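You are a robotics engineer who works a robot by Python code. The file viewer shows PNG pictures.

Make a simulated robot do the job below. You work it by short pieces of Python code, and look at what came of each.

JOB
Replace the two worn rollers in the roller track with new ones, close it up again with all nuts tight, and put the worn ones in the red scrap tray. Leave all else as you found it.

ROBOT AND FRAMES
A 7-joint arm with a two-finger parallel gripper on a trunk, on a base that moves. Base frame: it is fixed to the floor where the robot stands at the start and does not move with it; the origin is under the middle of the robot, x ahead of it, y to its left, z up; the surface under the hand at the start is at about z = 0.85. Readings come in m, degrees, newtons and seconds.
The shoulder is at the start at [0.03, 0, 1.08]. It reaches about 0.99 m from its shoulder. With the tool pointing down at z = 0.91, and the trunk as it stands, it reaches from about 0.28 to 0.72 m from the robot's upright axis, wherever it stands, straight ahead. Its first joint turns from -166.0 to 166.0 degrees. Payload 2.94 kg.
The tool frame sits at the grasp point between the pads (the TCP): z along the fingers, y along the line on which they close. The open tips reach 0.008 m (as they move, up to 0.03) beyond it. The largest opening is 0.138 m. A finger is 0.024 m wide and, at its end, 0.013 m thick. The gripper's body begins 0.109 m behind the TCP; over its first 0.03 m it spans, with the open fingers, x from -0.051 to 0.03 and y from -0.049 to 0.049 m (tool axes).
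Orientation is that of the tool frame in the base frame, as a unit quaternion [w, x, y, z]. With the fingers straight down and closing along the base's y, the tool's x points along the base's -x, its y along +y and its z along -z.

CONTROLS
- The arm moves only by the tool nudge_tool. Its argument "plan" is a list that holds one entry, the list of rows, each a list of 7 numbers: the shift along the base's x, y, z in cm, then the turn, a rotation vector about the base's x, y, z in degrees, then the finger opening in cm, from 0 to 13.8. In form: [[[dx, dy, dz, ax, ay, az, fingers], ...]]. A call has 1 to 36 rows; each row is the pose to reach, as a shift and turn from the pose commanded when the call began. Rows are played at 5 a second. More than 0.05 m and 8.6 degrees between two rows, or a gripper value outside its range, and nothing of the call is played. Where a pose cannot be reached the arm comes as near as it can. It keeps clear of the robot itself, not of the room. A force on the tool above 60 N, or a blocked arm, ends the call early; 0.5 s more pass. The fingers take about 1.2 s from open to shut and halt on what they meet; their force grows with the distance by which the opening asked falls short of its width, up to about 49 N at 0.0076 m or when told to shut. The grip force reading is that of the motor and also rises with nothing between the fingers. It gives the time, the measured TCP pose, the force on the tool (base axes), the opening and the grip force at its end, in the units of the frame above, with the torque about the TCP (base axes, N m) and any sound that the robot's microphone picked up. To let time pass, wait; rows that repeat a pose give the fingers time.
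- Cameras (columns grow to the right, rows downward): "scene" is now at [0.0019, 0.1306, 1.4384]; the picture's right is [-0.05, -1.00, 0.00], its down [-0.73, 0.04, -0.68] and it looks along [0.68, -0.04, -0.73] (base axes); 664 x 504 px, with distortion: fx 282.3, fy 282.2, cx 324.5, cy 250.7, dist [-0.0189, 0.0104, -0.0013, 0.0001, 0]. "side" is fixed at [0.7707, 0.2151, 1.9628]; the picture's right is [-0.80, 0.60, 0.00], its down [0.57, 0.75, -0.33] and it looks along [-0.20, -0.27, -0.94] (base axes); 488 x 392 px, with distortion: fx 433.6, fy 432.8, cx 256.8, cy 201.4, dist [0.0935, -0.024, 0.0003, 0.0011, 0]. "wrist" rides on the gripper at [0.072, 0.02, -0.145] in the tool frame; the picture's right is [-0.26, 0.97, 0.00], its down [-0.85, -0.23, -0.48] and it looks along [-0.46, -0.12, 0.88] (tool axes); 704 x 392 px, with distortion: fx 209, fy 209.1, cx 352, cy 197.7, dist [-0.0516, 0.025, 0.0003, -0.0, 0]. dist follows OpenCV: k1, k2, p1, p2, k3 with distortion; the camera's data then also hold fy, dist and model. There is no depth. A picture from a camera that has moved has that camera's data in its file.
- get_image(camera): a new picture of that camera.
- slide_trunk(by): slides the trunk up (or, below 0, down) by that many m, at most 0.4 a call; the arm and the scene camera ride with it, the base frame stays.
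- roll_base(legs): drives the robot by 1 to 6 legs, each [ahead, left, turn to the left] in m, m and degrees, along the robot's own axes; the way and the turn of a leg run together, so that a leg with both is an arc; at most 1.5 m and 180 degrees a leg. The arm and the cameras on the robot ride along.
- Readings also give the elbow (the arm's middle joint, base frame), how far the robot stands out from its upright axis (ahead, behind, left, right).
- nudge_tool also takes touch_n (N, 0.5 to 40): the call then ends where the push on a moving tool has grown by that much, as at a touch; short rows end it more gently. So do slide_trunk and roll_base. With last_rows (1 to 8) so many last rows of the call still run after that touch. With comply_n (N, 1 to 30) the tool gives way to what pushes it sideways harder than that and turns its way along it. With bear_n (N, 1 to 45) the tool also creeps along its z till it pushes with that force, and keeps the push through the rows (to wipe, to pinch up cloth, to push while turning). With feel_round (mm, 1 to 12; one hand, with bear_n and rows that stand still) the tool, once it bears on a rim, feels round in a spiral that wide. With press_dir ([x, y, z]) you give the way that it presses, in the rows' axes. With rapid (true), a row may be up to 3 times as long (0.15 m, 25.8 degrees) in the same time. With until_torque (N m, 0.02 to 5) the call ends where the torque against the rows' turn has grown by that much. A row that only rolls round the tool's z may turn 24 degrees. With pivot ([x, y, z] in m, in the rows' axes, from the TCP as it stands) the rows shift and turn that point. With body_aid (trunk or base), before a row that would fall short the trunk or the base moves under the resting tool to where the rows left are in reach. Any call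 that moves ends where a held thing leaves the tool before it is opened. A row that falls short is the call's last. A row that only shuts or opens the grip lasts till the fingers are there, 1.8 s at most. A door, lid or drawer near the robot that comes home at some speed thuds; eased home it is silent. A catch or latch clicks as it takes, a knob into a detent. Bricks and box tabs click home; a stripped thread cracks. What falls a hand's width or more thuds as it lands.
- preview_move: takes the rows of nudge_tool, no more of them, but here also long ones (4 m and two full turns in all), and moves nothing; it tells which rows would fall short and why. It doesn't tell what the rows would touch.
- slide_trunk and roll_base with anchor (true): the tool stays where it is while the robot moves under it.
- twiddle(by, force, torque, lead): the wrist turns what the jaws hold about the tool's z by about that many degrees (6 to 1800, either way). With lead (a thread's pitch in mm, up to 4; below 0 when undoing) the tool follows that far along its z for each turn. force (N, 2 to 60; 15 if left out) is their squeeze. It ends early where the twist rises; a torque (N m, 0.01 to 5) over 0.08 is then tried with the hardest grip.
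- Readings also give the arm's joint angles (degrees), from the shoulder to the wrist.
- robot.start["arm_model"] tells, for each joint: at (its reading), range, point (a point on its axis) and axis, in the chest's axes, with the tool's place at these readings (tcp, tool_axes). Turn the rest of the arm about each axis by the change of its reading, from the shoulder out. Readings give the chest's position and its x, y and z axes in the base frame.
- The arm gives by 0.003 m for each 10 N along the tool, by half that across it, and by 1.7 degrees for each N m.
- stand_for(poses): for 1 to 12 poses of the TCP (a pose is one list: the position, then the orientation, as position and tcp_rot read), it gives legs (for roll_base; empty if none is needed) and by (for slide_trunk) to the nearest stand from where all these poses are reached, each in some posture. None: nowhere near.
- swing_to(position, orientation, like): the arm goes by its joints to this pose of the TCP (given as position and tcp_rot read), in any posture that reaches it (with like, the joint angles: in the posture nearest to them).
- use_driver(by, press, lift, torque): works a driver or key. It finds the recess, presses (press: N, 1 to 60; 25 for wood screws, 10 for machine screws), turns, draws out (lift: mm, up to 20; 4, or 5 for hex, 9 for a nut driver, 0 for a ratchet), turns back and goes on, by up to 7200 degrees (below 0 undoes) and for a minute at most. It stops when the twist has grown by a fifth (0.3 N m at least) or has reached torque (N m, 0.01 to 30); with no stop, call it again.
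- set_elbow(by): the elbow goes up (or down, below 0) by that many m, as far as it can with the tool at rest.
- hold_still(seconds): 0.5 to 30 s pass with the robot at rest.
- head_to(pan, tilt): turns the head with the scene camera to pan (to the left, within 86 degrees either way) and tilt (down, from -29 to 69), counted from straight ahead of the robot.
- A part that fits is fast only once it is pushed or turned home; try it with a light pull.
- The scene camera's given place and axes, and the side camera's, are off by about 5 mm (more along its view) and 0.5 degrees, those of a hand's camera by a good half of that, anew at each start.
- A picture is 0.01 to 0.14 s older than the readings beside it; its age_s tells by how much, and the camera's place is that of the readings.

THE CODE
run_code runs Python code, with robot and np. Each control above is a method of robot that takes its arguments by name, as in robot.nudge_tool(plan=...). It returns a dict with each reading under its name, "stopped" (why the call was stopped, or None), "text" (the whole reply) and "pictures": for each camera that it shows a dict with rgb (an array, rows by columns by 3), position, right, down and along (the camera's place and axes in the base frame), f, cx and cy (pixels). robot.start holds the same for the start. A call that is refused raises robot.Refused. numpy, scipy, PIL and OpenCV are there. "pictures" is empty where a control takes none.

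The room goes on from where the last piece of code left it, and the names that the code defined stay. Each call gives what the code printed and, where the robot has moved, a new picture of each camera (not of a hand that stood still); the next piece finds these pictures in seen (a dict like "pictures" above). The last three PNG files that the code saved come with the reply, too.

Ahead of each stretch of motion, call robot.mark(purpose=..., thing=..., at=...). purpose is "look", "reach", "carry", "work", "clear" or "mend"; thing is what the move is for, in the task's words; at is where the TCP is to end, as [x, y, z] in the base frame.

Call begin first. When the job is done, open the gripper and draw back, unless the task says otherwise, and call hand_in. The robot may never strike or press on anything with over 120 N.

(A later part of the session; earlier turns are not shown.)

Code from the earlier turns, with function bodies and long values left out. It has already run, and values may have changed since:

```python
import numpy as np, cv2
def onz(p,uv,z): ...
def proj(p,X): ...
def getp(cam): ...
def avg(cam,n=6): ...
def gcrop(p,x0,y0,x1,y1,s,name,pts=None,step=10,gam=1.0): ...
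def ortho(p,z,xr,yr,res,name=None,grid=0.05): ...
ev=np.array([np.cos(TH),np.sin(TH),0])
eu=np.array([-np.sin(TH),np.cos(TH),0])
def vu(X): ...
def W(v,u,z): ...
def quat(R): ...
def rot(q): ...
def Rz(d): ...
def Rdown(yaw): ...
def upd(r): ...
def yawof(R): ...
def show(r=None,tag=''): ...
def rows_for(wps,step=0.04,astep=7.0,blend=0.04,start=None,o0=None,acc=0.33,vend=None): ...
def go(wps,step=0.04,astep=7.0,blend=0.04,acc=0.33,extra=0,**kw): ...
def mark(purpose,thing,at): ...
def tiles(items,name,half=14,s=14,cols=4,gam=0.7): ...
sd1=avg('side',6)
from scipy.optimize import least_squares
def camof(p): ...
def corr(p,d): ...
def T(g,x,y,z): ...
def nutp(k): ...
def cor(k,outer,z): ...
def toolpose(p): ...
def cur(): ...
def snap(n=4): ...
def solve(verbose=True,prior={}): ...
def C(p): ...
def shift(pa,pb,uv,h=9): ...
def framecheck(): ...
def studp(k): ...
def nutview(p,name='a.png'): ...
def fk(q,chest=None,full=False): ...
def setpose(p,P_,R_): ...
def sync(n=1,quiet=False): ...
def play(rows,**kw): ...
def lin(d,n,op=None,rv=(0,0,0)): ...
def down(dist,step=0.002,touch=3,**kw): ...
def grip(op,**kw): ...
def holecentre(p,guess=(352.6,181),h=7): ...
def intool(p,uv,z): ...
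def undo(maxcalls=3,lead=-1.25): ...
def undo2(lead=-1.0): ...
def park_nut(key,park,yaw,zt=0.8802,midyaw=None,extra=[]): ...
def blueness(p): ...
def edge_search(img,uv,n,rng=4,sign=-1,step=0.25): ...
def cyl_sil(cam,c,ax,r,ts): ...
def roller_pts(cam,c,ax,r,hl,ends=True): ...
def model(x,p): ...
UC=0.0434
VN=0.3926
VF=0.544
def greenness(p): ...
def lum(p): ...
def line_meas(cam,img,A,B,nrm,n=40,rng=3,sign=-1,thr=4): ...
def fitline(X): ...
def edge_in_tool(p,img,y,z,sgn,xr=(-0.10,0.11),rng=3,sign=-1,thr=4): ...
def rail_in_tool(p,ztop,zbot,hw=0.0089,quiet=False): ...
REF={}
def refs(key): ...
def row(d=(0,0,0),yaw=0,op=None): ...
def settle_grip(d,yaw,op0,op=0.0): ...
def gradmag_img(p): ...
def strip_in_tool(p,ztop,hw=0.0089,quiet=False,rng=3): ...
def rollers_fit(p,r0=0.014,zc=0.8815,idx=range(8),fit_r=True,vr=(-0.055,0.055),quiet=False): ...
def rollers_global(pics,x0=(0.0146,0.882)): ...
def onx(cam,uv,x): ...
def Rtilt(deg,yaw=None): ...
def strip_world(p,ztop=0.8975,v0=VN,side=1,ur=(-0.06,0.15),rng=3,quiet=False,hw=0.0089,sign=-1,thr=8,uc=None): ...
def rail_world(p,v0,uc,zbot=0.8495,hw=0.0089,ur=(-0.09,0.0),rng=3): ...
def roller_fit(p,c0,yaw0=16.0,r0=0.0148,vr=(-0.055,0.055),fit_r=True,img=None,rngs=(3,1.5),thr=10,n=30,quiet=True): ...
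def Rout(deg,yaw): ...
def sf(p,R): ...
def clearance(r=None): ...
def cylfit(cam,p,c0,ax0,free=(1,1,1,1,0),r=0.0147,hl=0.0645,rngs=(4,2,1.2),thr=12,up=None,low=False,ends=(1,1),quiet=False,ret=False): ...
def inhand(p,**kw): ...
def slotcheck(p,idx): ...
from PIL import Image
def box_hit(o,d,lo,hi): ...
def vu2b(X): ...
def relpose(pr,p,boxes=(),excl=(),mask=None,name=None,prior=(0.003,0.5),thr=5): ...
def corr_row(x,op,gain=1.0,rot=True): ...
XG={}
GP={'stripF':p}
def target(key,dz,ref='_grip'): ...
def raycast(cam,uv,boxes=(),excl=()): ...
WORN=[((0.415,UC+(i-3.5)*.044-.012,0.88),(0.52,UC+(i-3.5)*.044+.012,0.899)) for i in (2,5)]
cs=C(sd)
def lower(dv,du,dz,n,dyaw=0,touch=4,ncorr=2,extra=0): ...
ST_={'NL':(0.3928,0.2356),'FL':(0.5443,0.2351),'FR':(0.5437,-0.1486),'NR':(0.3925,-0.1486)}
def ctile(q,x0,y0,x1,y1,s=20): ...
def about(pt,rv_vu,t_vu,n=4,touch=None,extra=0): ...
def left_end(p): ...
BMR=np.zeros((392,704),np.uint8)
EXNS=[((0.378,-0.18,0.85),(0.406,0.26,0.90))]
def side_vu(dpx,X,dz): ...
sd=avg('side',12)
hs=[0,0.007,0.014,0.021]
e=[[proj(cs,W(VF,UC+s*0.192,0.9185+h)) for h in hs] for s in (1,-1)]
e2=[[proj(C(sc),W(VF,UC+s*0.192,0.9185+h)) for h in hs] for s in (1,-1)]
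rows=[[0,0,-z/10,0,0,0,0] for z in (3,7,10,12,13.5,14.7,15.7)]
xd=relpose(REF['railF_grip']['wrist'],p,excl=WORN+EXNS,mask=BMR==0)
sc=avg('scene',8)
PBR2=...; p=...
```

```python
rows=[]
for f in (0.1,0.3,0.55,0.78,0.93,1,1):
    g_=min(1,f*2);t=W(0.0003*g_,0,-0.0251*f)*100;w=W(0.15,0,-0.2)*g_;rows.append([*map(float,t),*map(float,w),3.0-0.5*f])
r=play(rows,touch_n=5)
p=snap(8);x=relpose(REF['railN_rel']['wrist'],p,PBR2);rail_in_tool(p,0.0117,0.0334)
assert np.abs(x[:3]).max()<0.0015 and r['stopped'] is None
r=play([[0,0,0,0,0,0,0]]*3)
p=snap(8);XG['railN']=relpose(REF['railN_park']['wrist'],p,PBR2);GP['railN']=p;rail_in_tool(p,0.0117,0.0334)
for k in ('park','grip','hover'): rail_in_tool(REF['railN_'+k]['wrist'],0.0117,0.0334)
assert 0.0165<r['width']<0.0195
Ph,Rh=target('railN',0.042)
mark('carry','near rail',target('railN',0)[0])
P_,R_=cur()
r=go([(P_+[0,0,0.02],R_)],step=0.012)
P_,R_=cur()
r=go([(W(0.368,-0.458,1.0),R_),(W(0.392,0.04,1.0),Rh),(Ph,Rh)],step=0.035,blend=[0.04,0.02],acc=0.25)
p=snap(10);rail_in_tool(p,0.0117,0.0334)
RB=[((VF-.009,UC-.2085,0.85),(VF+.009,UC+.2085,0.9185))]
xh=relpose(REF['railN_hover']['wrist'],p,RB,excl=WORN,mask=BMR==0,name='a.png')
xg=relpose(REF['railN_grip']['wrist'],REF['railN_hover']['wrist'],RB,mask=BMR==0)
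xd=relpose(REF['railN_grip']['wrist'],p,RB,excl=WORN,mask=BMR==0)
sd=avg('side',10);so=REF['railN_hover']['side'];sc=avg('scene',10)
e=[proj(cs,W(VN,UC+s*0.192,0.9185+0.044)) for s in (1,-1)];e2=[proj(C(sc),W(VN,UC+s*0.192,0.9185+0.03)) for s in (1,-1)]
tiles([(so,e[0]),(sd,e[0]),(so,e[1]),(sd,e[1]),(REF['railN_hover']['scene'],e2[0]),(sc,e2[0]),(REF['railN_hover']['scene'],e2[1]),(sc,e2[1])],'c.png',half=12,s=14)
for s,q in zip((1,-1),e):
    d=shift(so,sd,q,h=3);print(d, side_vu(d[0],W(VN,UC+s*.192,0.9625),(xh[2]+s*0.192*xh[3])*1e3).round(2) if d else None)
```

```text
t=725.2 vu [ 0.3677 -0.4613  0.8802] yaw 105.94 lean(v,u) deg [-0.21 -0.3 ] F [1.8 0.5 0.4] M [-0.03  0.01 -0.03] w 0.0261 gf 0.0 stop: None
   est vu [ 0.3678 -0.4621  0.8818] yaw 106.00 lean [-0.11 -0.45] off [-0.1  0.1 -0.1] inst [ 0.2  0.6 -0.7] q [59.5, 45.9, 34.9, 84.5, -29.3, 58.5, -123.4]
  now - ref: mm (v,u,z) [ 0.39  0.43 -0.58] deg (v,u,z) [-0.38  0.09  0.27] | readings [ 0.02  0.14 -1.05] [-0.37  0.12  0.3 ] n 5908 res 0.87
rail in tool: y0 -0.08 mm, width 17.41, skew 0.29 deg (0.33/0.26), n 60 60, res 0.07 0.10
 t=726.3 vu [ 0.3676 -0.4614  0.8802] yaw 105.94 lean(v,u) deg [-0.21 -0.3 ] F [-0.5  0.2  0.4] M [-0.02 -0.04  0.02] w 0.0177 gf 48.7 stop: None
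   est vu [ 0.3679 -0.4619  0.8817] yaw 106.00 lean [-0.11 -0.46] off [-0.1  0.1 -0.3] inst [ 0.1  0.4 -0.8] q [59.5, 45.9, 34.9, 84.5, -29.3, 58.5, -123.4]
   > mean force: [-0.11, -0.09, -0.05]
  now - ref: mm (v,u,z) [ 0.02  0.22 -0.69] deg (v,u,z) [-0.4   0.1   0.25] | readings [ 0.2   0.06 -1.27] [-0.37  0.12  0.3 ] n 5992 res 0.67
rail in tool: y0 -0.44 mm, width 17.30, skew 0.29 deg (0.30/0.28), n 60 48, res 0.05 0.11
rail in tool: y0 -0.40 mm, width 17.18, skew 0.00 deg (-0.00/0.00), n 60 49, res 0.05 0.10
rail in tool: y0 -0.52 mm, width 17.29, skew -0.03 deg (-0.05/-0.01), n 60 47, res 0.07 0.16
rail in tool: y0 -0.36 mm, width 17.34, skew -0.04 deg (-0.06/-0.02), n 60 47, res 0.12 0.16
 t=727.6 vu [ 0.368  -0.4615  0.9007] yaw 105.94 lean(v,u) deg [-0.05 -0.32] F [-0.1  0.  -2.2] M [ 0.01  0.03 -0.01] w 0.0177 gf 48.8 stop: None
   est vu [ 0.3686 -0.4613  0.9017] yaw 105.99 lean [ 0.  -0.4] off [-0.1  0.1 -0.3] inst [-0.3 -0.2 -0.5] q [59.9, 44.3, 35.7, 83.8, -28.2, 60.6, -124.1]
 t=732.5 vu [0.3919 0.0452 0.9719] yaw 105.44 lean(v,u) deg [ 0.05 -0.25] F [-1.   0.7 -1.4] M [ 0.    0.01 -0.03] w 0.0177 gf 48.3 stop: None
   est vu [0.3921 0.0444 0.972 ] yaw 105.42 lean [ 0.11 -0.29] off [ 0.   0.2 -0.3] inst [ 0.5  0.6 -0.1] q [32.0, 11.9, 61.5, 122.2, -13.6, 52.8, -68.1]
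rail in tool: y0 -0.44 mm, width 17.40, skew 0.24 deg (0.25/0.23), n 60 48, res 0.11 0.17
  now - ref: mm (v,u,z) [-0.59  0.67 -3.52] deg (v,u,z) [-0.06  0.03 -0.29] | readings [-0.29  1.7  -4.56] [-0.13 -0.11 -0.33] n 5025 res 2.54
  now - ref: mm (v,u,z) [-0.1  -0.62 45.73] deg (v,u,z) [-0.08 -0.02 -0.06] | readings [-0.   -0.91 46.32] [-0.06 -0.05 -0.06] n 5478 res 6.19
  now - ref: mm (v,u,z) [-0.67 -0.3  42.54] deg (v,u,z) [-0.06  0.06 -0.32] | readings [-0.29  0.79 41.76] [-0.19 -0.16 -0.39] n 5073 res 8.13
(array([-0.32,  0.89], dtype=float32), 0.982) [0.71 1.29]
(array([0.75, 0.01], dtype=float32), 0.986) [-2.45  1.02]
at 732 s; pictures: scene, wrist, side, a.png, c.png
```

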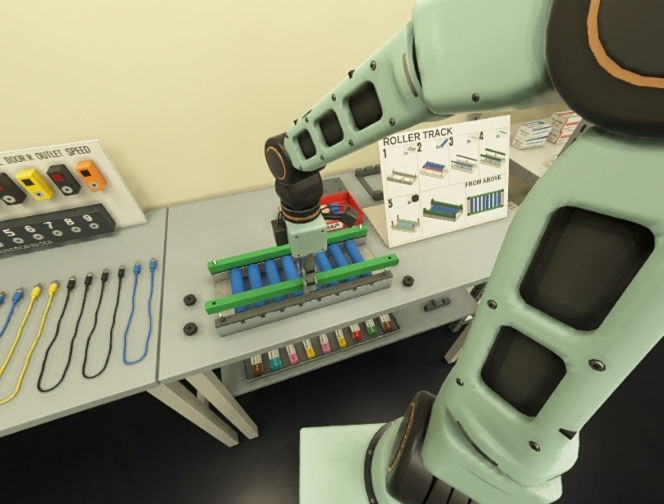

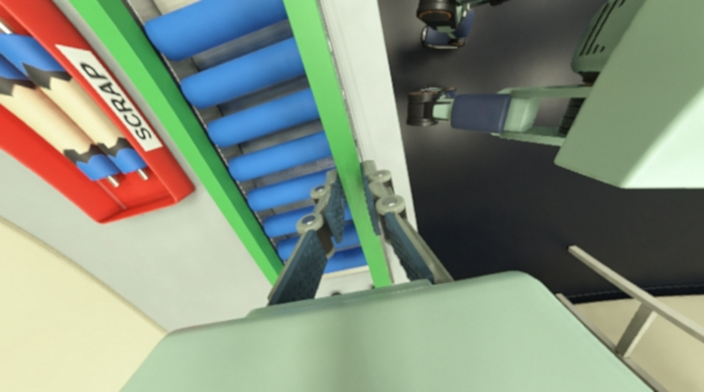

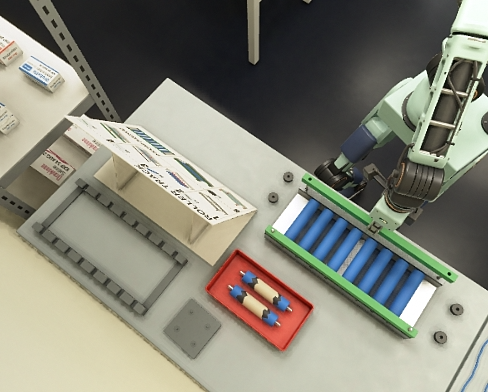

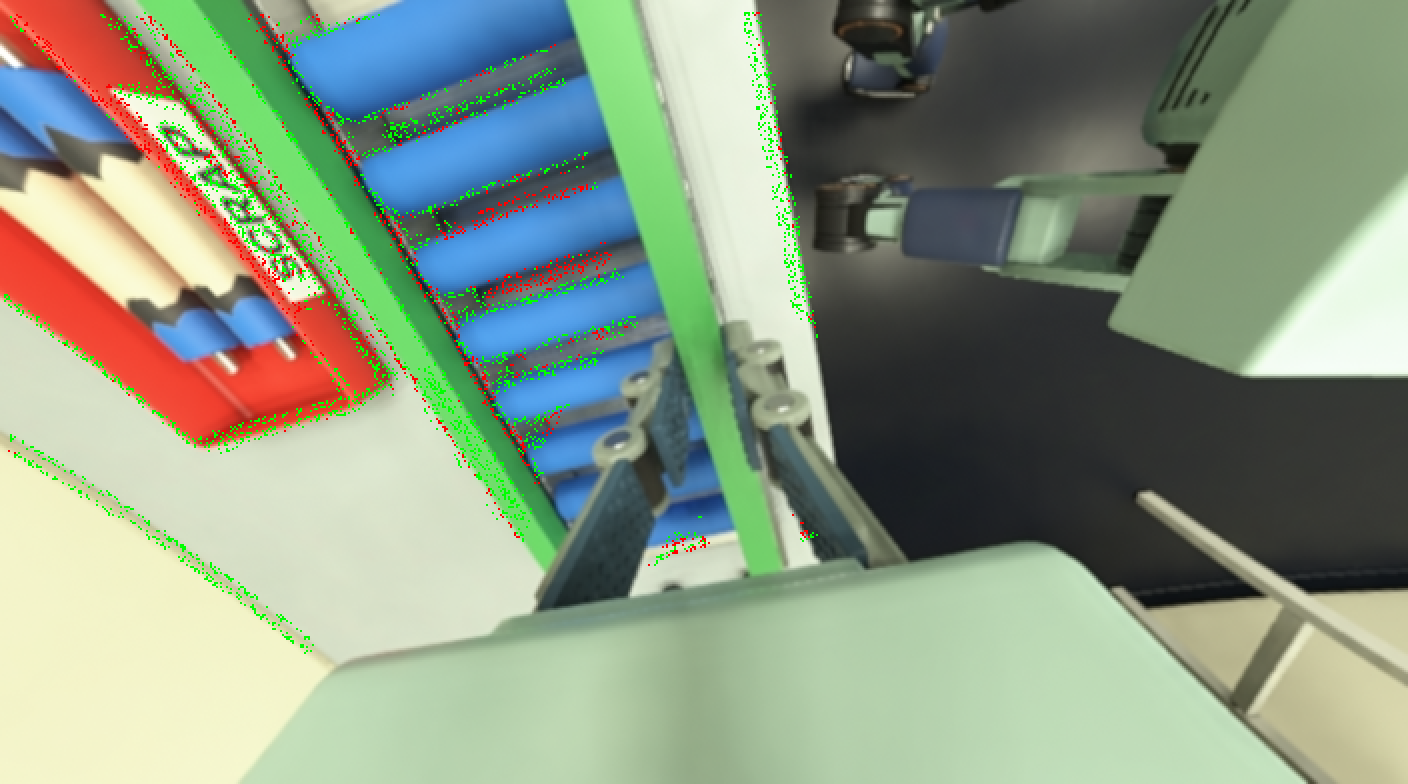

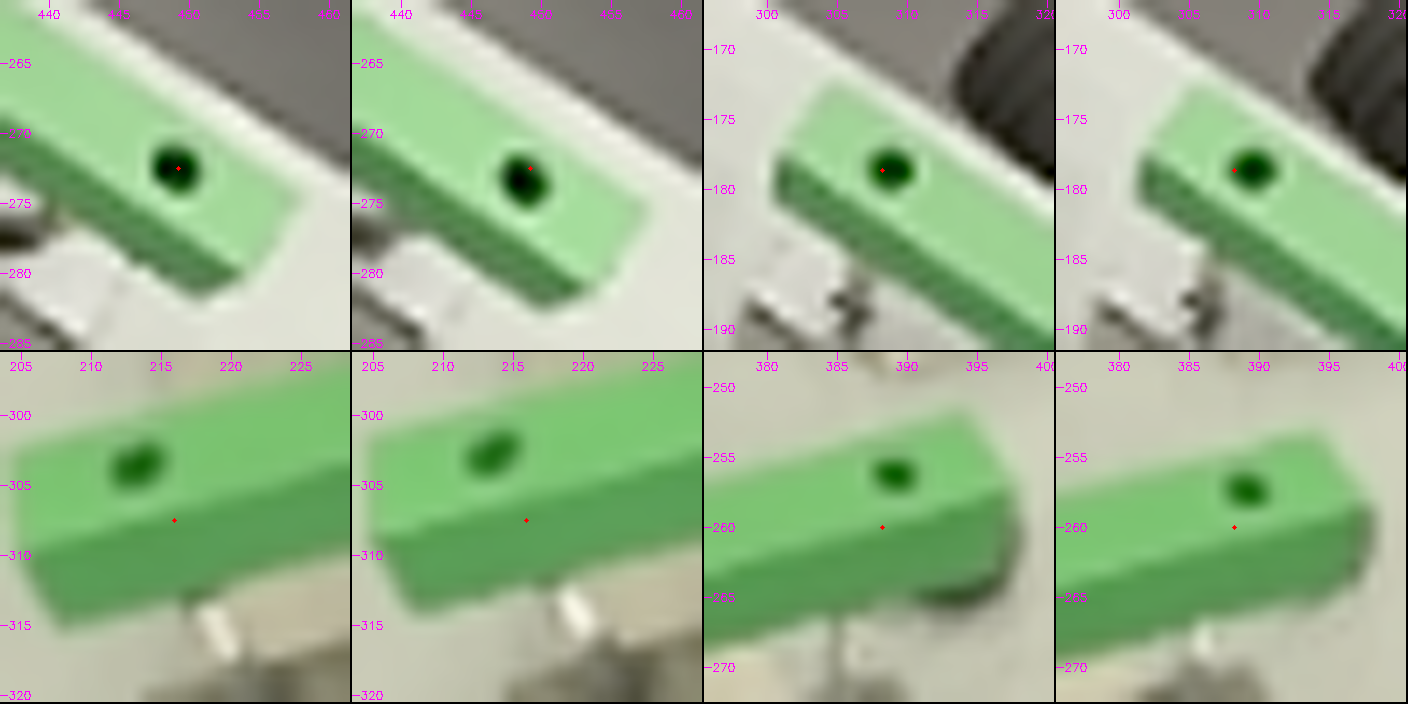

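```python
rows=[]
for f in (0.4,0.85,1,1):
    t=W(0.0007,0,-0.004)*f*100;w=W(-0.2,0,0.42)*f;rows.append([*map(float,t),*map(float,w),0])
r=play(rows,touch_n=3)
def railN_check():
    p=snap(10);sk=np.degrees(rail_in_tool(p,0.0117,0.0334)[1])
    xh=relpose(REF['railN_hover']['wrist'],p,RB,excl=WORN,mask=BMR==0)
    xd=relpose(REF['railN_grip']['wrist'],p,RB,excl=WORN,mask=BMR==0)
    print('rail yaw vs seated %.2f / %.2f'%(np.degrees(xh[5])-0.06-sk-0.03,np.degrees(xd[5])-sk-0.03))
    sd=avg('side',10)
    for s,q in zip((1,-1),e):
        d=shift(so,sd,q,h=3);print(d, side_vu(d[0],W(VN,UC+s*.192,0.9625),(xh[2]+0.00069+s*0.192*(xh[3]+np.radians(0.4)))*1e3).round(2) if d else None)
    return p,sd
p,sd=railN_check()
```

```text
t=733.4 vu [0.3917 0.0437 0.9669] yaw 105.94 lean(v,u) deg [ 0.05 -0.25] F [-0.6 -1.1 -1.4] M [-0.02 -0.02  0.01] w 0.0177 gf 48.7 stop: None
   est vu [0.3925 0.0442 0.9677] yaw 105.97 lean [ 0.05 -0.3 ] off [-0.2 -0.  -0.2] inst [-0.6 -0.7 -0. ] q [31.4, 12.7, 61.1, 122.4, -14.5, 52.3, -67.9]
rail in tool: y0 -0.43 mm, width 17.42, skew 0.23 deg (0.26/0.19), n 60 48, res 0.08 0.10
  now - ref: mm (v,u,z) [ 0.71  0.53 -8.23] deg (v,u,z) [-0.03  0.06  0.27] | readings [ 0.1   1.48 -8.86] [-0.15 -0.06  0.22] n 5025 res 3.13
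  now - ref: mm (v,u,z) [ 0.58 -0.34 37.77] deg (v,u,z) [-0.07  0.07  0.25] | readings [ 0.1   0.57 37.46] [-0.2  -0.1   0.16] n 5073 res 7.69
rail yaw vs seated -0.04 / -0.01
(array([-1.12,  1.04], dtype=float32), 0.993) [1.02 0.69]
(array([-0.35,  1.6 ], dtype=float32), 0.976) [0.47 0.48]
at 733 s; pictures: scene, wrist, side
```

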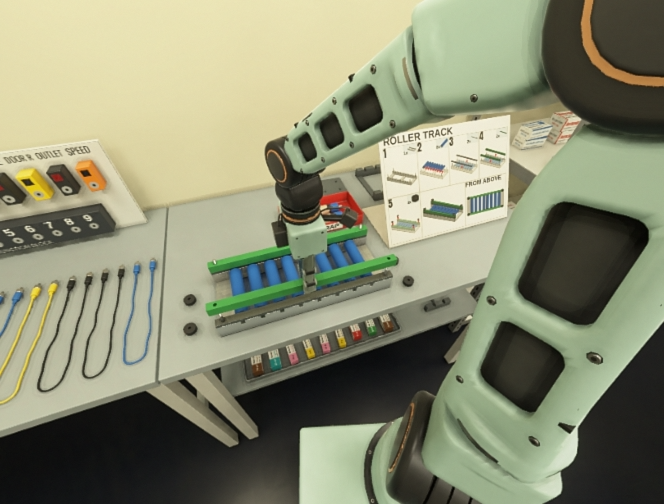

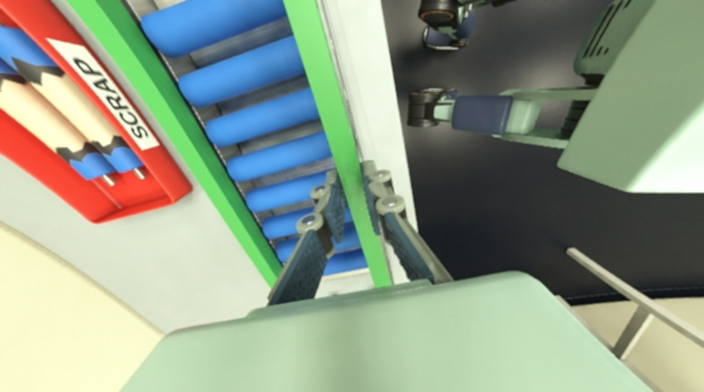

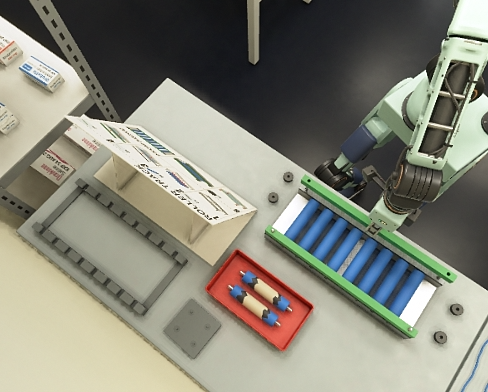

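```python
r=lower(-0.0003,0.0002,0.013,7,dyaw=0.05,ncorr=2,touch=3)
p=snap(10);rail_in_tool(p,0.0117,0.0334);xd=relpose(REF['railN_grip']['wrist'],p,RB,excl=WORN,mask=BMR==0);xh=relpose(REF['railN_hover']['wrist'],p,RB,excl=WORN,mask=BMR==0)
sd=avg('side',12);sc=avg('scene',10)
hs=[0,0.01,0.02,0.026,0.036]
e=[[proj(cs,W(VN,UC+s*0.192,0.9185+h)) for h in hs] for s in (1,-1)];e2=[[proj(C(sc),W(VN,UC+s*0.192,0.9185+h)) for h in hs] for s in (1,-1)]
tiles([(sd,e[0][2],e[0]),(sd,e[1][2],e[1]),(sc,e2[0][1],e2[0]),(sc,e2[1][1],e2[1])],'c.png',half=12,s=14,cols=4)
```

```text
t=735.1 vu [0.3928 0.0434 0.9546] yaw 105.94 lean(v,u) deg [-0.25 -0.62] F [ 0.4 -0.4 -1.2] M [ 0.03  0.04 -0.01] w 0.0177 gf 48.9 stop: None
   est vu [0.3927 0.0434 0.9544] yaw 105.95 lean [-0.19 -0.59] off [-0.   0.  -0.2] inst [ 0.4  0.3 -0. ] q [29.4, 14.7, 59.6, 123.2, -17.1, 50.8, -65.5]
rail in tool: y0 -0.43 mm, width 17.53, skew 0.21 deg (0.26/0.16), n 60 47, res 0.06 0.14
  now - ref: mm (v,u,z) [-0.19 -0.72 24.99] deg (v,u,z) [-0.33  0.32  0.28] | readings [ 0.27 -0.24 24.19] [-0.49  0.15  0.14] n 5073 res 6.23
  now - ref: mm (v,u,z) [ -0.04   0.26 -21.1 ] deg (v,u,z) [-0.32  0.3   0.28] | readings [  0.27   0.67 -22.13] [-0.44  0.19  0.2 ] n 5025 res 4.65
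at 735 s; pictures: scene, wrist, side, c.png
```

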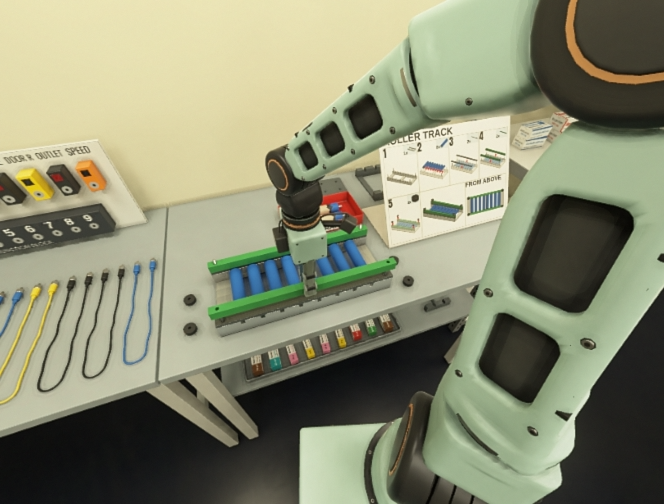

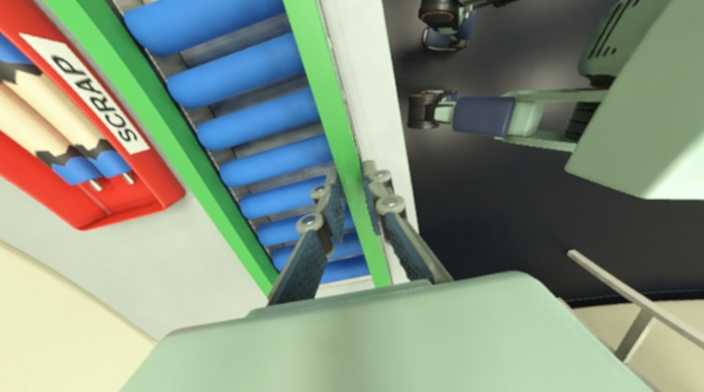

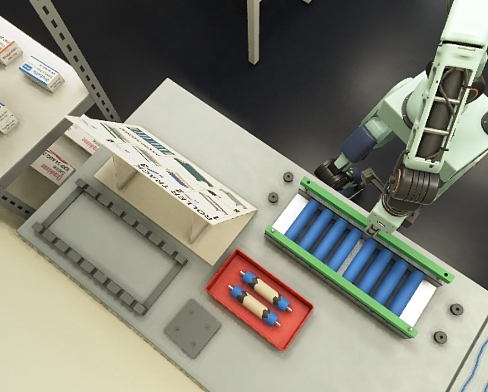

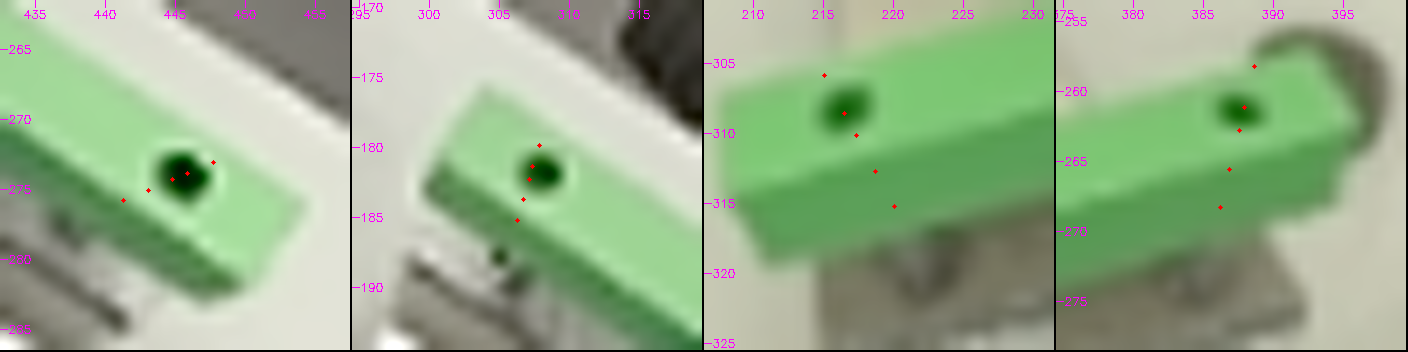

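```python
rows=[]
for k,z in enumerate((1.5,3,4.5,6,7.5,9,12,16,20,22.5,24.2,25.5,26.5)):
    f=min(1,(k+1)/2);t=W(0.0002*f,0.0007*f,-z/1000)*100;rows.append([*map(float,t),0,0,0,0])
r=play(rows,touch_n=3.5)
p=snap(10);rail_in_tool(p,0.0117,0.0334);xd=relpose(REF['railN_grip']['wrist'],p,RB,excl=WORN,mask=BMR==0)
sc=avg('scene',10)
tiles([(REF['railN_grip']['scene'],e2[0][0]),(sc,e2[0][0],e2[0]),(REF['railN_grip']['scene'],e2[1][0]),(sc,e2[1][0],e2[1])],'c.png',half=12,s=14,cols=4)
```

```text
t=736.8 vu [0.3938 0.0442 0.9497] yaw 106.10 lean(v,u) deg [-0.5  -0.09] F [ 0.2 -0.9 -0.9] M [ 0.27 -0.01 -0.02] w 0.0177 gf 48.5 stop: stopped in row 6: the force on the tool changed by as much as was asked; the commanded pose now lies on the row's line, as far along as the tool got
   est vu [0.3934 0.0446 0.95  ] yaw 106.09 lean [-0.34 -0.08] off [ 0.   0.  -0.1] inst [0.2 0.  0. ] q [29.0, 15.6, 59.2, 123.3, -17.5, 50.2, -65.3]
rail in tool: y0 -0.45 mm, width 17.60, skew 0.15 deg (0.23/0.06), n 60 47, res 0.07 0.17
  now - ref: mm (v,u,z) [ 0.59  0.19 19.7 ] deg (v,u,z) [0.18 0.46 0.37] | readings [ 1.02  0.95 19.76] [0.01 0.29 0.28] n 5073 res 5.75
at 737 s; pictures: scene, wrist, side, c.png
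```

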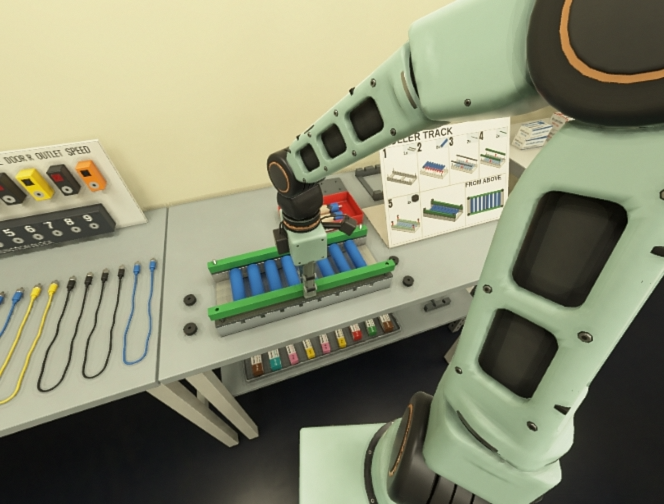

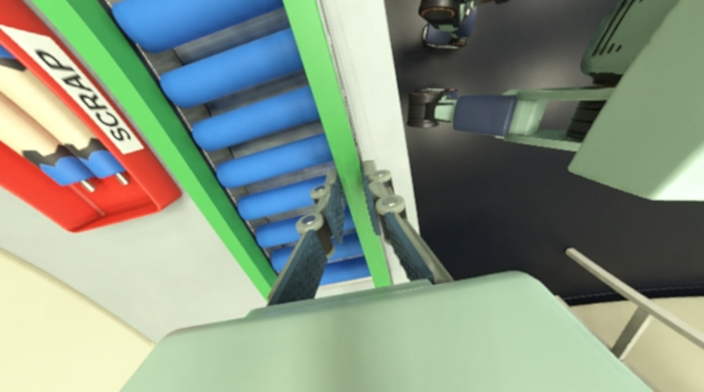

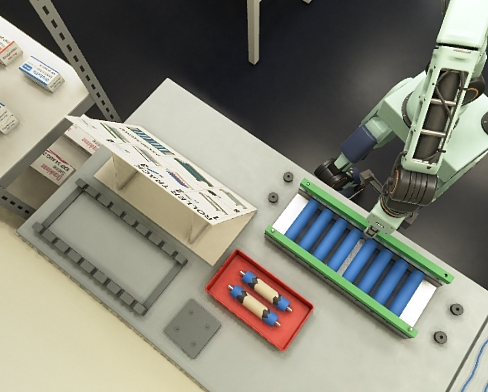

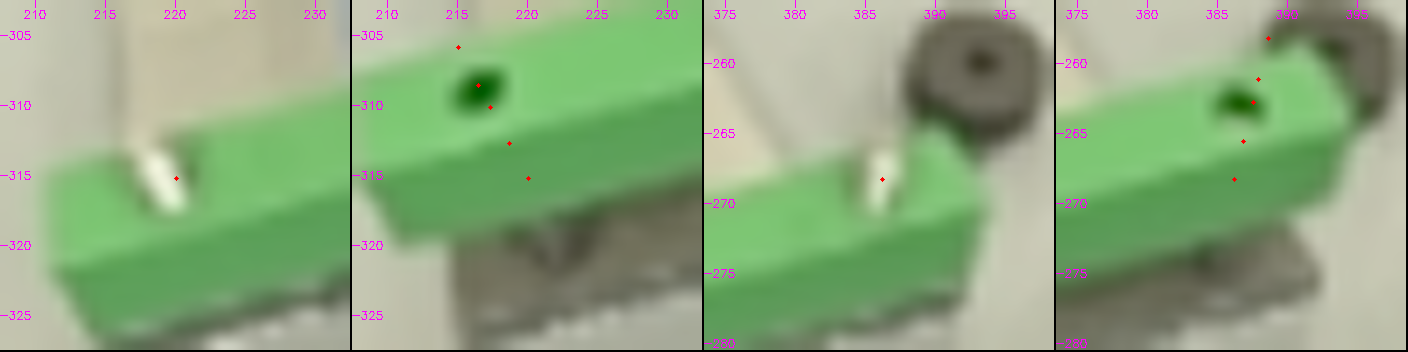

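```python
sd=avg('side',30)
def hole_c(q,uv,h=4):
    x0,y0=int(round(uv[0])),int(round(uv[1]))
    for it in range(2):
        a=q['rgb'][y0-h:y0+h+1,x0-h:x0+h+1,1].astype(float);yy,xx=np.mgrid[-h:h+1,-h:h+1]
        if it==0: cx=cy=0
        rr=np.hypot(xx-cx,yy-cy);bg=np.median(a[(rr>2.8)&(rr<3.6)]);w=np.clip((bg-a)/(bg-a.min())/0.7,-0.2,1)*(rr<3.0)
        cx,cy=(w*xx).sum()/w.sum(),(w*yy).sum()/w.sum()
    return np.array([x0+cx,y0+cy])
def nut_fit(q,v,u,z0=0.9185,z1=0.9345):
    cam=C(q);L=q['rgb'][...,1].astype(float);x=np.array([v,u,0.0139])
    for it in range(3):
        def sil(x):
            c0=proj(cam,W(x[0],x[1],z0));c1=proj(cam,W(x[0],x[1],z1));d=c1-c0;d/=np.linalg.norm(d)
            th=np.linspace(0,2*np.pi,48,endpoint=False);o=np.c_[np.cos(th),np.sin(th)]
            A=proj(cam,vu2b(np.c_[x[:2]+x[2]*o,np.full(48,z0)]));B=proj(cam,vu2b(np.c_[x[:2]+x[2]*o,np.full(48,z1)]))
            n=A-c0;n/=np.linalg.norm(n,axis=1)[:,None]
            return np.where((n@d>0)[:,None],B,A),n
        uv,n=sil(x);s,b,k=edge_search(L,uv,n,2,1);m=uv+s[:,None]*n;ok=k&(b>10)
        sol=least_squares(lambda x:((sil(x)[0]-m)*n).sum(1)[ok],x,x_scale=1e-3,loss='cauchy',f_scale=0.2);x=sol.x
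    return x,ok.sum(),np.median(np.abs(sol.fun))
AX={}
for k,(v,u) in ST_.items():
    x,n,e_=nut_fit(sd1,v,u);AX[k]=x[:2];print(k,x.round(5),n,round(e_,2))
def holes(q,keys,hs):
    for k,h in zip(keys,hs):
        z=0.9185+h;c=hole_c(q,proj(cs,W(*AX[k],z)));print('  ',k,'h',h,'hole - stud (v,u) mm',((vu(onz(cs,c,z))[:2]-AX[k])*1e3).round(2))
print('railN hover');holes(REF['railN_hover']['side'],('NL','NR'),(0.0455,0.046))
print('railF hover');holes(REF['railF_hover']['side'],('FL','FR'),(0.0458,0.046))
print('now');holes(sd,('NL','NR'),(0.0223,0.0185))
tiles([(sd1,proj(cs,W(*AX[k],0.9265)),[proj(cs,W(*AX[k],z)) for z in (0.9185,0.9345)]) for k in AX]+[(sd,proj(cs,W(*AX[k],0.9265)),[proj(cs,W(*AX[k],z)) for z in (0.9185,0.933,0.941)]) for k in AX],'a.png',half=12,s=14,cols=4)
```

```text
NL [0.39138 0.23627 0.01242] 48 0.18
FL [0.54308 0.23636 0.01288] 48 0.18
FR [ 0.54542 -0.14716  0.01451] 46 0.28
NR [ 0.39128 -0.14696  0.01267] 47 0.12
railN hover
   NL h 0.0455 hole - stud (v,u) mm [ 1.78 -1.31]
   NR h 0.046 hole - stud (v,u) mm [ 0.84 -0.37]
railF hover
   FL h 0.0458 hole - stud (v,u) mm [1.24 0.03]
   FR h 0.046 hole - stud (v,u) mm [-2.74  0.6 ]
now
   NL h 0.0223 hole - stud (v,u) mm [2.02 0.26]
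   NR h 0.0185 hole - stud (v,u) mm [2.47 1.31]
at 737 s; pictures: a.png
```

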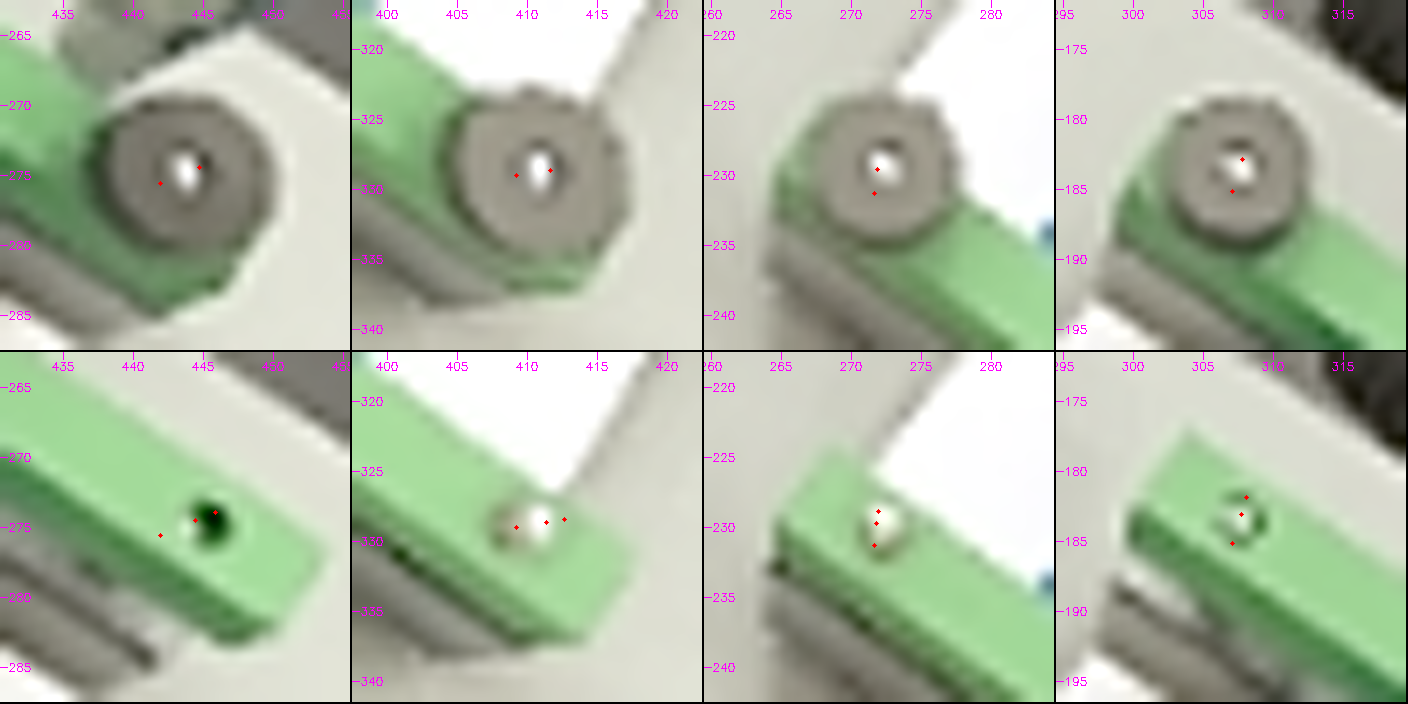

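```python
mark('mend','near rail',cur()[0]+W(-0.0003,-0.0008,0))
rows=[[*map(float,W(-0.0003,-0.0008,0)*f*100),0,0,0,0] for f in (0.5,1,1,1)]
r=play(rows)
p=snap(10);rail_in_tool(p,0.0117,0.0334);xd=relpose(REF['railN_grip']['wrist'],p,RB,excl=WORN,mask=BMR==0)
sd=avg('side',20);sc=avg('scene',10)
tiles([(sd,e[0][2],e[0]),(sd,e[1][2],e[1]),(sc,e2[0][1],e2[0]),(sc,e2[1][1],e2[1])],'c.png',half=12,s=14,cols=4)
```

```text
t=737.8 vu [0.3936 0.0438 0.9496] yaw 105.94 lean(v,u) deg [0. 0.] F [-0.3  0.5  1.3] M [0.38 0.01 0.01] w 0.0177 gf 49.1 stop: None
   est vu [0.3931 0.0439 0.9498] yaw 106.02 lean [-0.01 -0.06] off [ 0.1  0.2 -0. ] inst [0.1 0.6 0.3] q [29.2, 15.3, 59.2, 123.6, -17.4, 49.8, -65.5]
   > mean force: [0.43, 0.56, 0.39]
rail in tool: y0 -0.44 mm, width 17.62, skew 0.17 deg (0.24/0.10), n 60 48, res 0.06 0.18
  now - ref: mm (v,u,z) [ 0.46 -0.16 19.58] deg (v,u,z) [0.19 0.14 0.35] | readings [ 0.72  0.24 19.61] [ 0.03 -0.04  0.21] n 5073 res 5.59
at 738 s; pictures: scene, wrist, side, c.png
```

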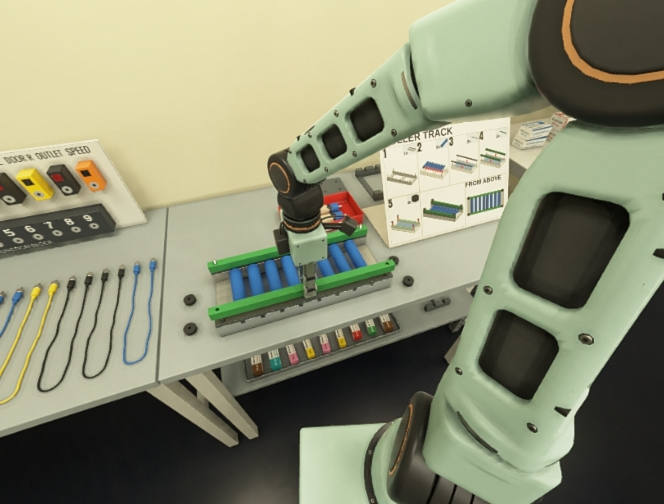

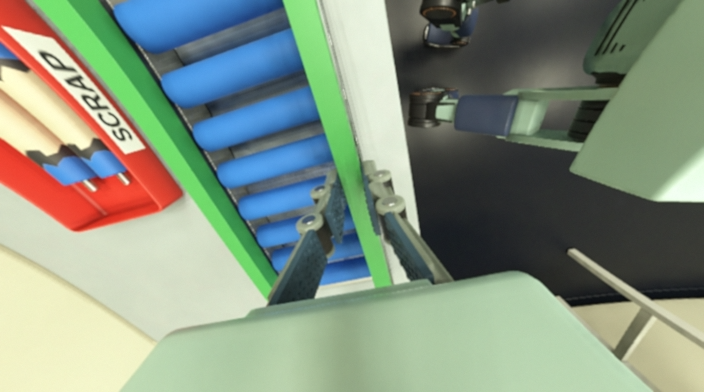

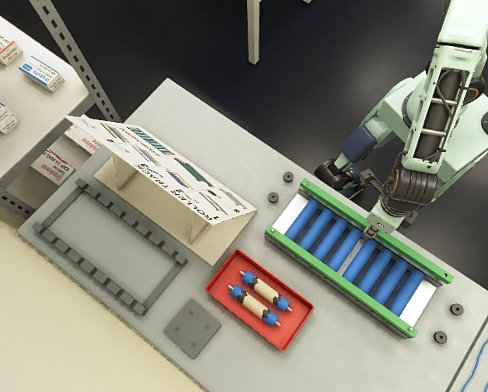

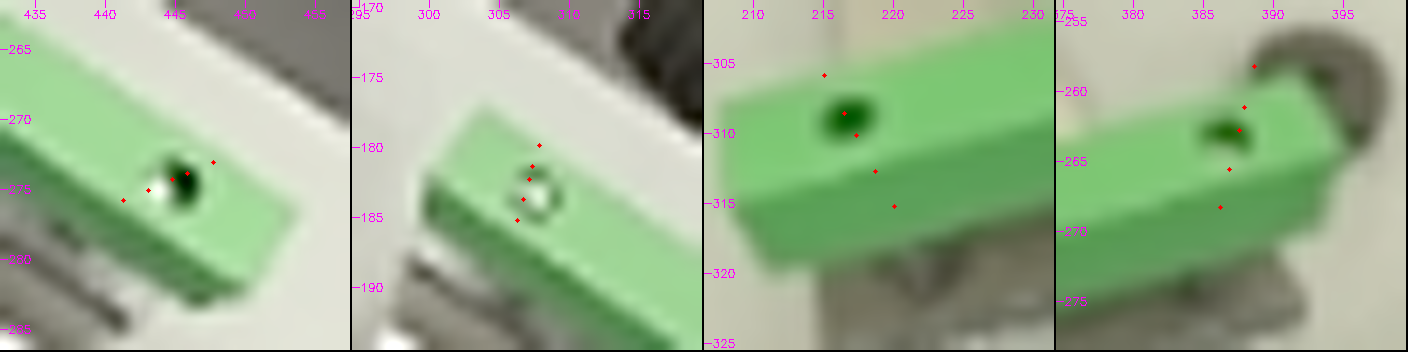

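```python
x=relpose(REF['railN_open']['wrist'],REF['railN_grip']['wrist'],RB,mask=BMR==0)
rail_in_tool(REF['railN_open']['wrist'],0.0117,0.0334);rail_in_tool(REF['railN_grip']['wrist'],0.0117,0.0334)
sd=avg('side',40)
def rail_side(q,v0,hl,hr,urs):
    cam=C(q);G=greenness(q);out=[]
    for ua,ub in urs:
        res=[]
        for sgn,dz in ((-1,0),(1,-0.021)):
            zf=lambda u:0.9185+dz+hr+(hl-hr)*(u+0.1486)/0.384
            uv,ok,s,b=line_meas(cam,G,W(v0+sgn*0.0089,ua,zf(ua)),W(v0+sgn*0.0089,ub,zf(ub)),sgn*ev,n=50,rng=2,thr=3)
            us=np.linspace(ua,ub,50);X=np.array([vu(onz(cam,a,zf(u))) for a,u in zip(uv,us)])
            res.append(((np.mean(X[ok,0])-sgn*0.0089)*1e3,ok.sum()))
        out.append([(round(a,2),n) for a,n in res])
    return out
urs=((0.13,0.21),(-0.125,-0.05))
print('start',rail_side(sd1,VN,0,0,urs))
print('open ',rail_side(REF['railN_open']['side'],VN,0,0,urs))
print('grip ',rail_side(REF['railN_grip']['side'],VN,0,0,urs))
print('hover',rail_side(REF['railN_hover']['side'],VN,0.0455,0.046,urs))
print('now  ',rail_side(sd,VN,0.0225,0.0183,urs))
print('F start',rail_side(sd1,VF,0,0,urs));print('F grip ',rail_side(REF['railF_grip']['side'],VF,0,0,urs));print('F now  ',rail_side(sd,VF,0,0,urs))
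Image.fromarray(np.hstack([ctile(q,432,262,456,288,19) for q in (sd1,REF['railN_open']['side'],sd)])).save('a.png')
```

```text
now - ref: mm (v,u,z) [ 0.72 -0.72  0.  ] deg (v,u,z) [ 0.04 -0.06  0.02] | readings [ 0.83 -0.3  -0.03] [0.05 0.02 0.07] n 5587 res 1.31
rail in tool: y0 -0.50 mm, width 17.36, skew -0.16 deg (-0.16/-0.17), n 60 60, res 0.07 0.11
rail in tool: y0 -0.52 mm, width 17.29, skew -0.03 deg (-0.05/-0.01), n 60 47, res 0.07 0.16
start [[(np.float64(392.9), np.int64(50)), (np.float64(392.71), np.int64(48))], [(np.float64(392.83), np.int64(50)), (np.float64(392.49), np.int64(48))]]
open  [[(np.float64(392.83), np.int64(50)), (np.float64(392.59), np.int64(50))], [(np.float64(392.93), np.int64(50)), (np.float64(392.34), np.int64(49))]]
grip  [[(np.float64(393.61), np.int64(50)), (np.float64(393.29), np.int64(50))], [(np.float64(393.37), np.int64(50)), (np.float64(392.77), np.int64(45))]]
hover [[(np.float64(393.44), np.int64(50)), (np.float64(393.27), np.int64(50))], [(np.float64(392.71), np.int64(50)), (np.float64(392.3), np.int64(50))]]
now   [[(np.float64(394.03), np.int64(50)), (np.float64(393.87), np.int64(50))], [(np.float64(394.0), np.int64(50)), (np.float64(393.49), np.int64(46))]]
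F start [[(np.float64(543.75), np.int64(50)), (np.float64(543.25), np.int64(50))], [(np.float64(543.72), np.int64(50)), (np.float64(542.37), np.int64(50))]]
F grip  [[(np.float64(543.41), np.int64(50)), (np.float64(543.37), np.int64(50))], [(np.float64(543.1), np.int64(50)), (np.float64(542.38), np.int64(50))]]
F now   [[(np.float64(543.27), np.int64(50)), (np.float64(543.07), np.int64(50))], [(np.float64(543.19), np.int64(50)), (np.float64(542.25), np.int64(50))]]
at 738 s; pictures: a.png
```

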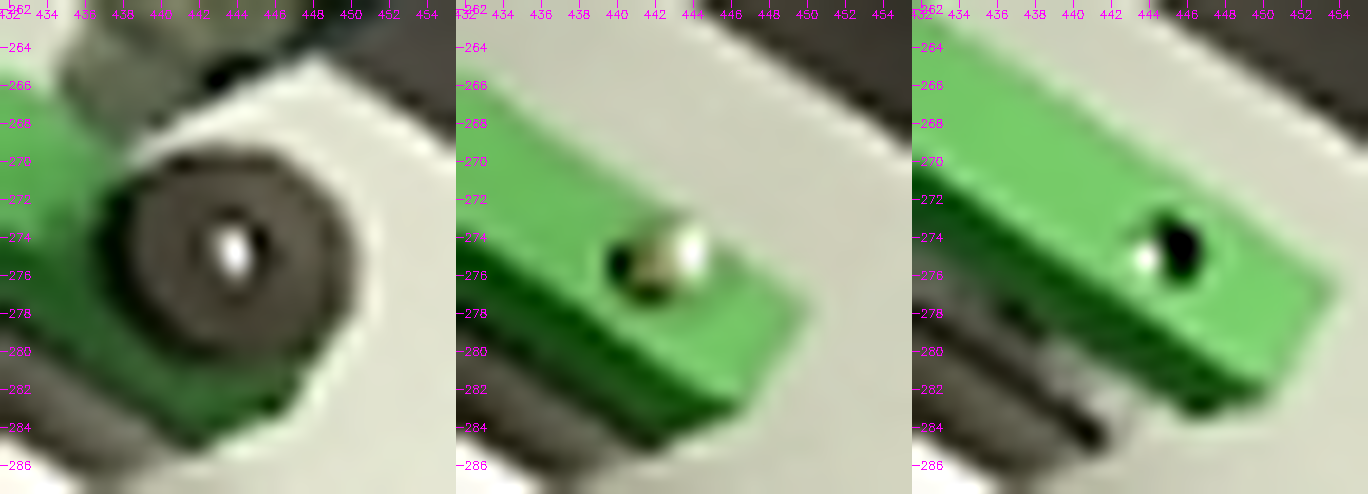

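```python
mark('mend','near rail',cur()[0]+W(-0.001,0,0.002))
r=about(W(0.3925,-0.1486,0.92),(0.45,0,0),(-0.0010,0.0002,0.0003),n=3,extra=2)
p=snap(10);rail_in_tool(p,0.0117,0.0334);xd=relpose(REF['railN_grip']['wrist'],p,RB,excl=WORN,mask=BMR==0)
sd=avg('side',20);sc=avg('scene',10)
hc=xd[2]+0.00069;tl=(xd[3]+np.radians(0.4))*0.192;print('h left,right',hc+tl,hc-tl)
print('now  ',np.array(rail_side(sd,VN,hc+tl,hc-tl,urs))[...,0].mean(1)-[392.8,392.66])
tiles([(sd,e[0][2],e[0]),(sd,e[1][2],e[1]),(sc,e2[0][1],e2[0]),(sc,e2[1][1],e2[1])],'c.png',half=12,s=14,cols=4)
```

```text
t=739.0 vu [0.3914 0.0433 0.9509] yaw 105.94 lean(v,u) deg [-0.09 -0.07] F [-0.3  0.3 -0.9] M [-0.01  0.01 -0.03] w 0.0177 gf 48.8 stop: None
   est vu [0.3914 0.043  0.9511] yaw 106.06 lean [-0.07 -0.1 ] off [ 0.   0.1 -0. ] inst [-0.2 -0.1 -0.1] q [29.7, 14.8, 59.5, 123.8, -16.9, 49.9, -66.0]
   > mean force: [0.38, 0.07, -1.58]
rail in tool: y0 -0.44 mm, width 17.63, skew 0.16 deg (0.25/0.07), n 60 48, res 0.08 0.16
  now - ref: mm (v,u,z) [-0.99 -0.95 20.84] deg (v,u,z) [0.12 0.16 0.34] | readings [-0.98 -0.61 20.88] [-0.01  0.02  0.25] n 5073 res 5.65
h left,right 0.023284466573515544 0.019781384813176997
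now   [-0.56 -0.64]
at 739 s; pictures: scene, wrist, side, c.png
```

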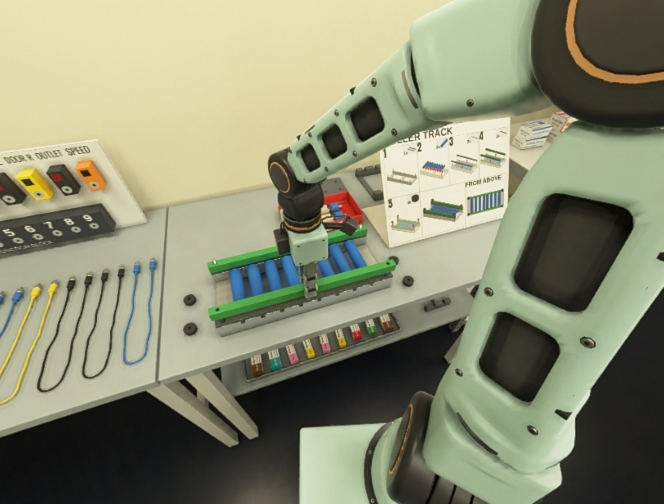

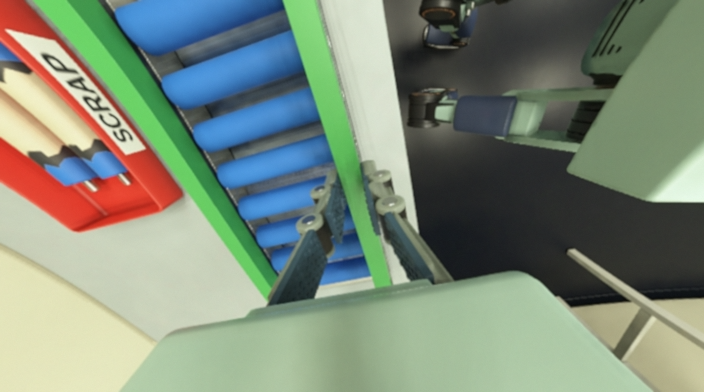

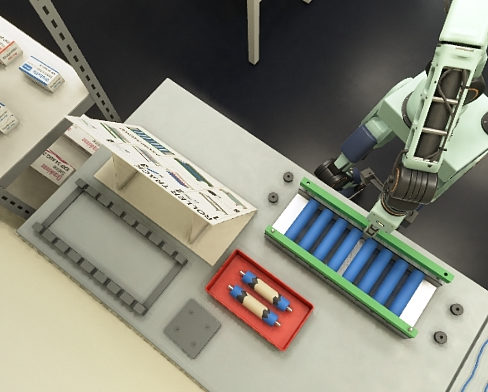

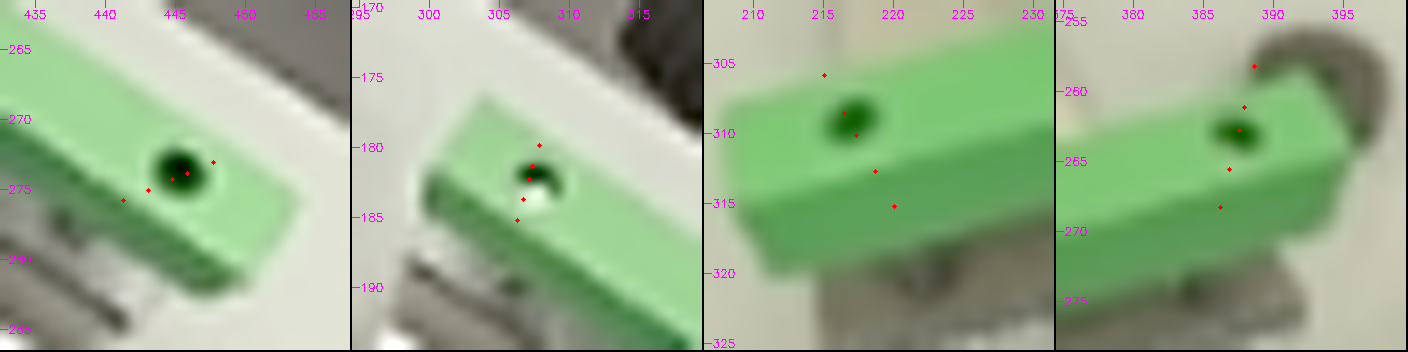

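```python
def rail_ends(q,v0,hl,hr):
    cam=C(q);G=greenness(q);out=[]
    for sgn,h in ((1,hl),(-1,hr)):
        z=0.9185+h;u=UC+sgn*0.2085
        uv,ok,s,b=line_meas(cam,G,W(v0-0.005,u,z),W(v0+0.005,u,z),sgn*eu,n=14,rng=2,thr=3)
        out.append(round(float(np.mean(vu(onz(cam,uv[ok],z))[:,1])-u)*1e3,2))
    return out
print('open ',rail_ends(REF['railN_open']['side'],VN,0,0));print('grip ',rail_ends(REF['railN_grip']['side'],VN,0,0));print('hover',rail_ends(REF['railN_hover']['side'],VN,0.0455,0.046))
sd=avg('side',30);print('now  ',rail_ends(sd,VN,hc+tl,hc-tl))
print('F grip',rail_ends(REF['railF_grip']['side'],VF,0,0),'F now',rail_ends(sd,VF,0,0),'start',rail_ends(sd1,VF,0,0),rail_ends(sd1,VN,0,0))
```

```text
open  [1.63, 1.08]
grip  [1.23, 0.86]
hover [0.77, 0.03]
now   [0.83, 0.34]
F grip [1.49, 0.54] F now [1.86, 0.74] start [2.81, -0.94] [2.84, -1.01]
at 739 s; pictures: none, as the robot has not moved
```

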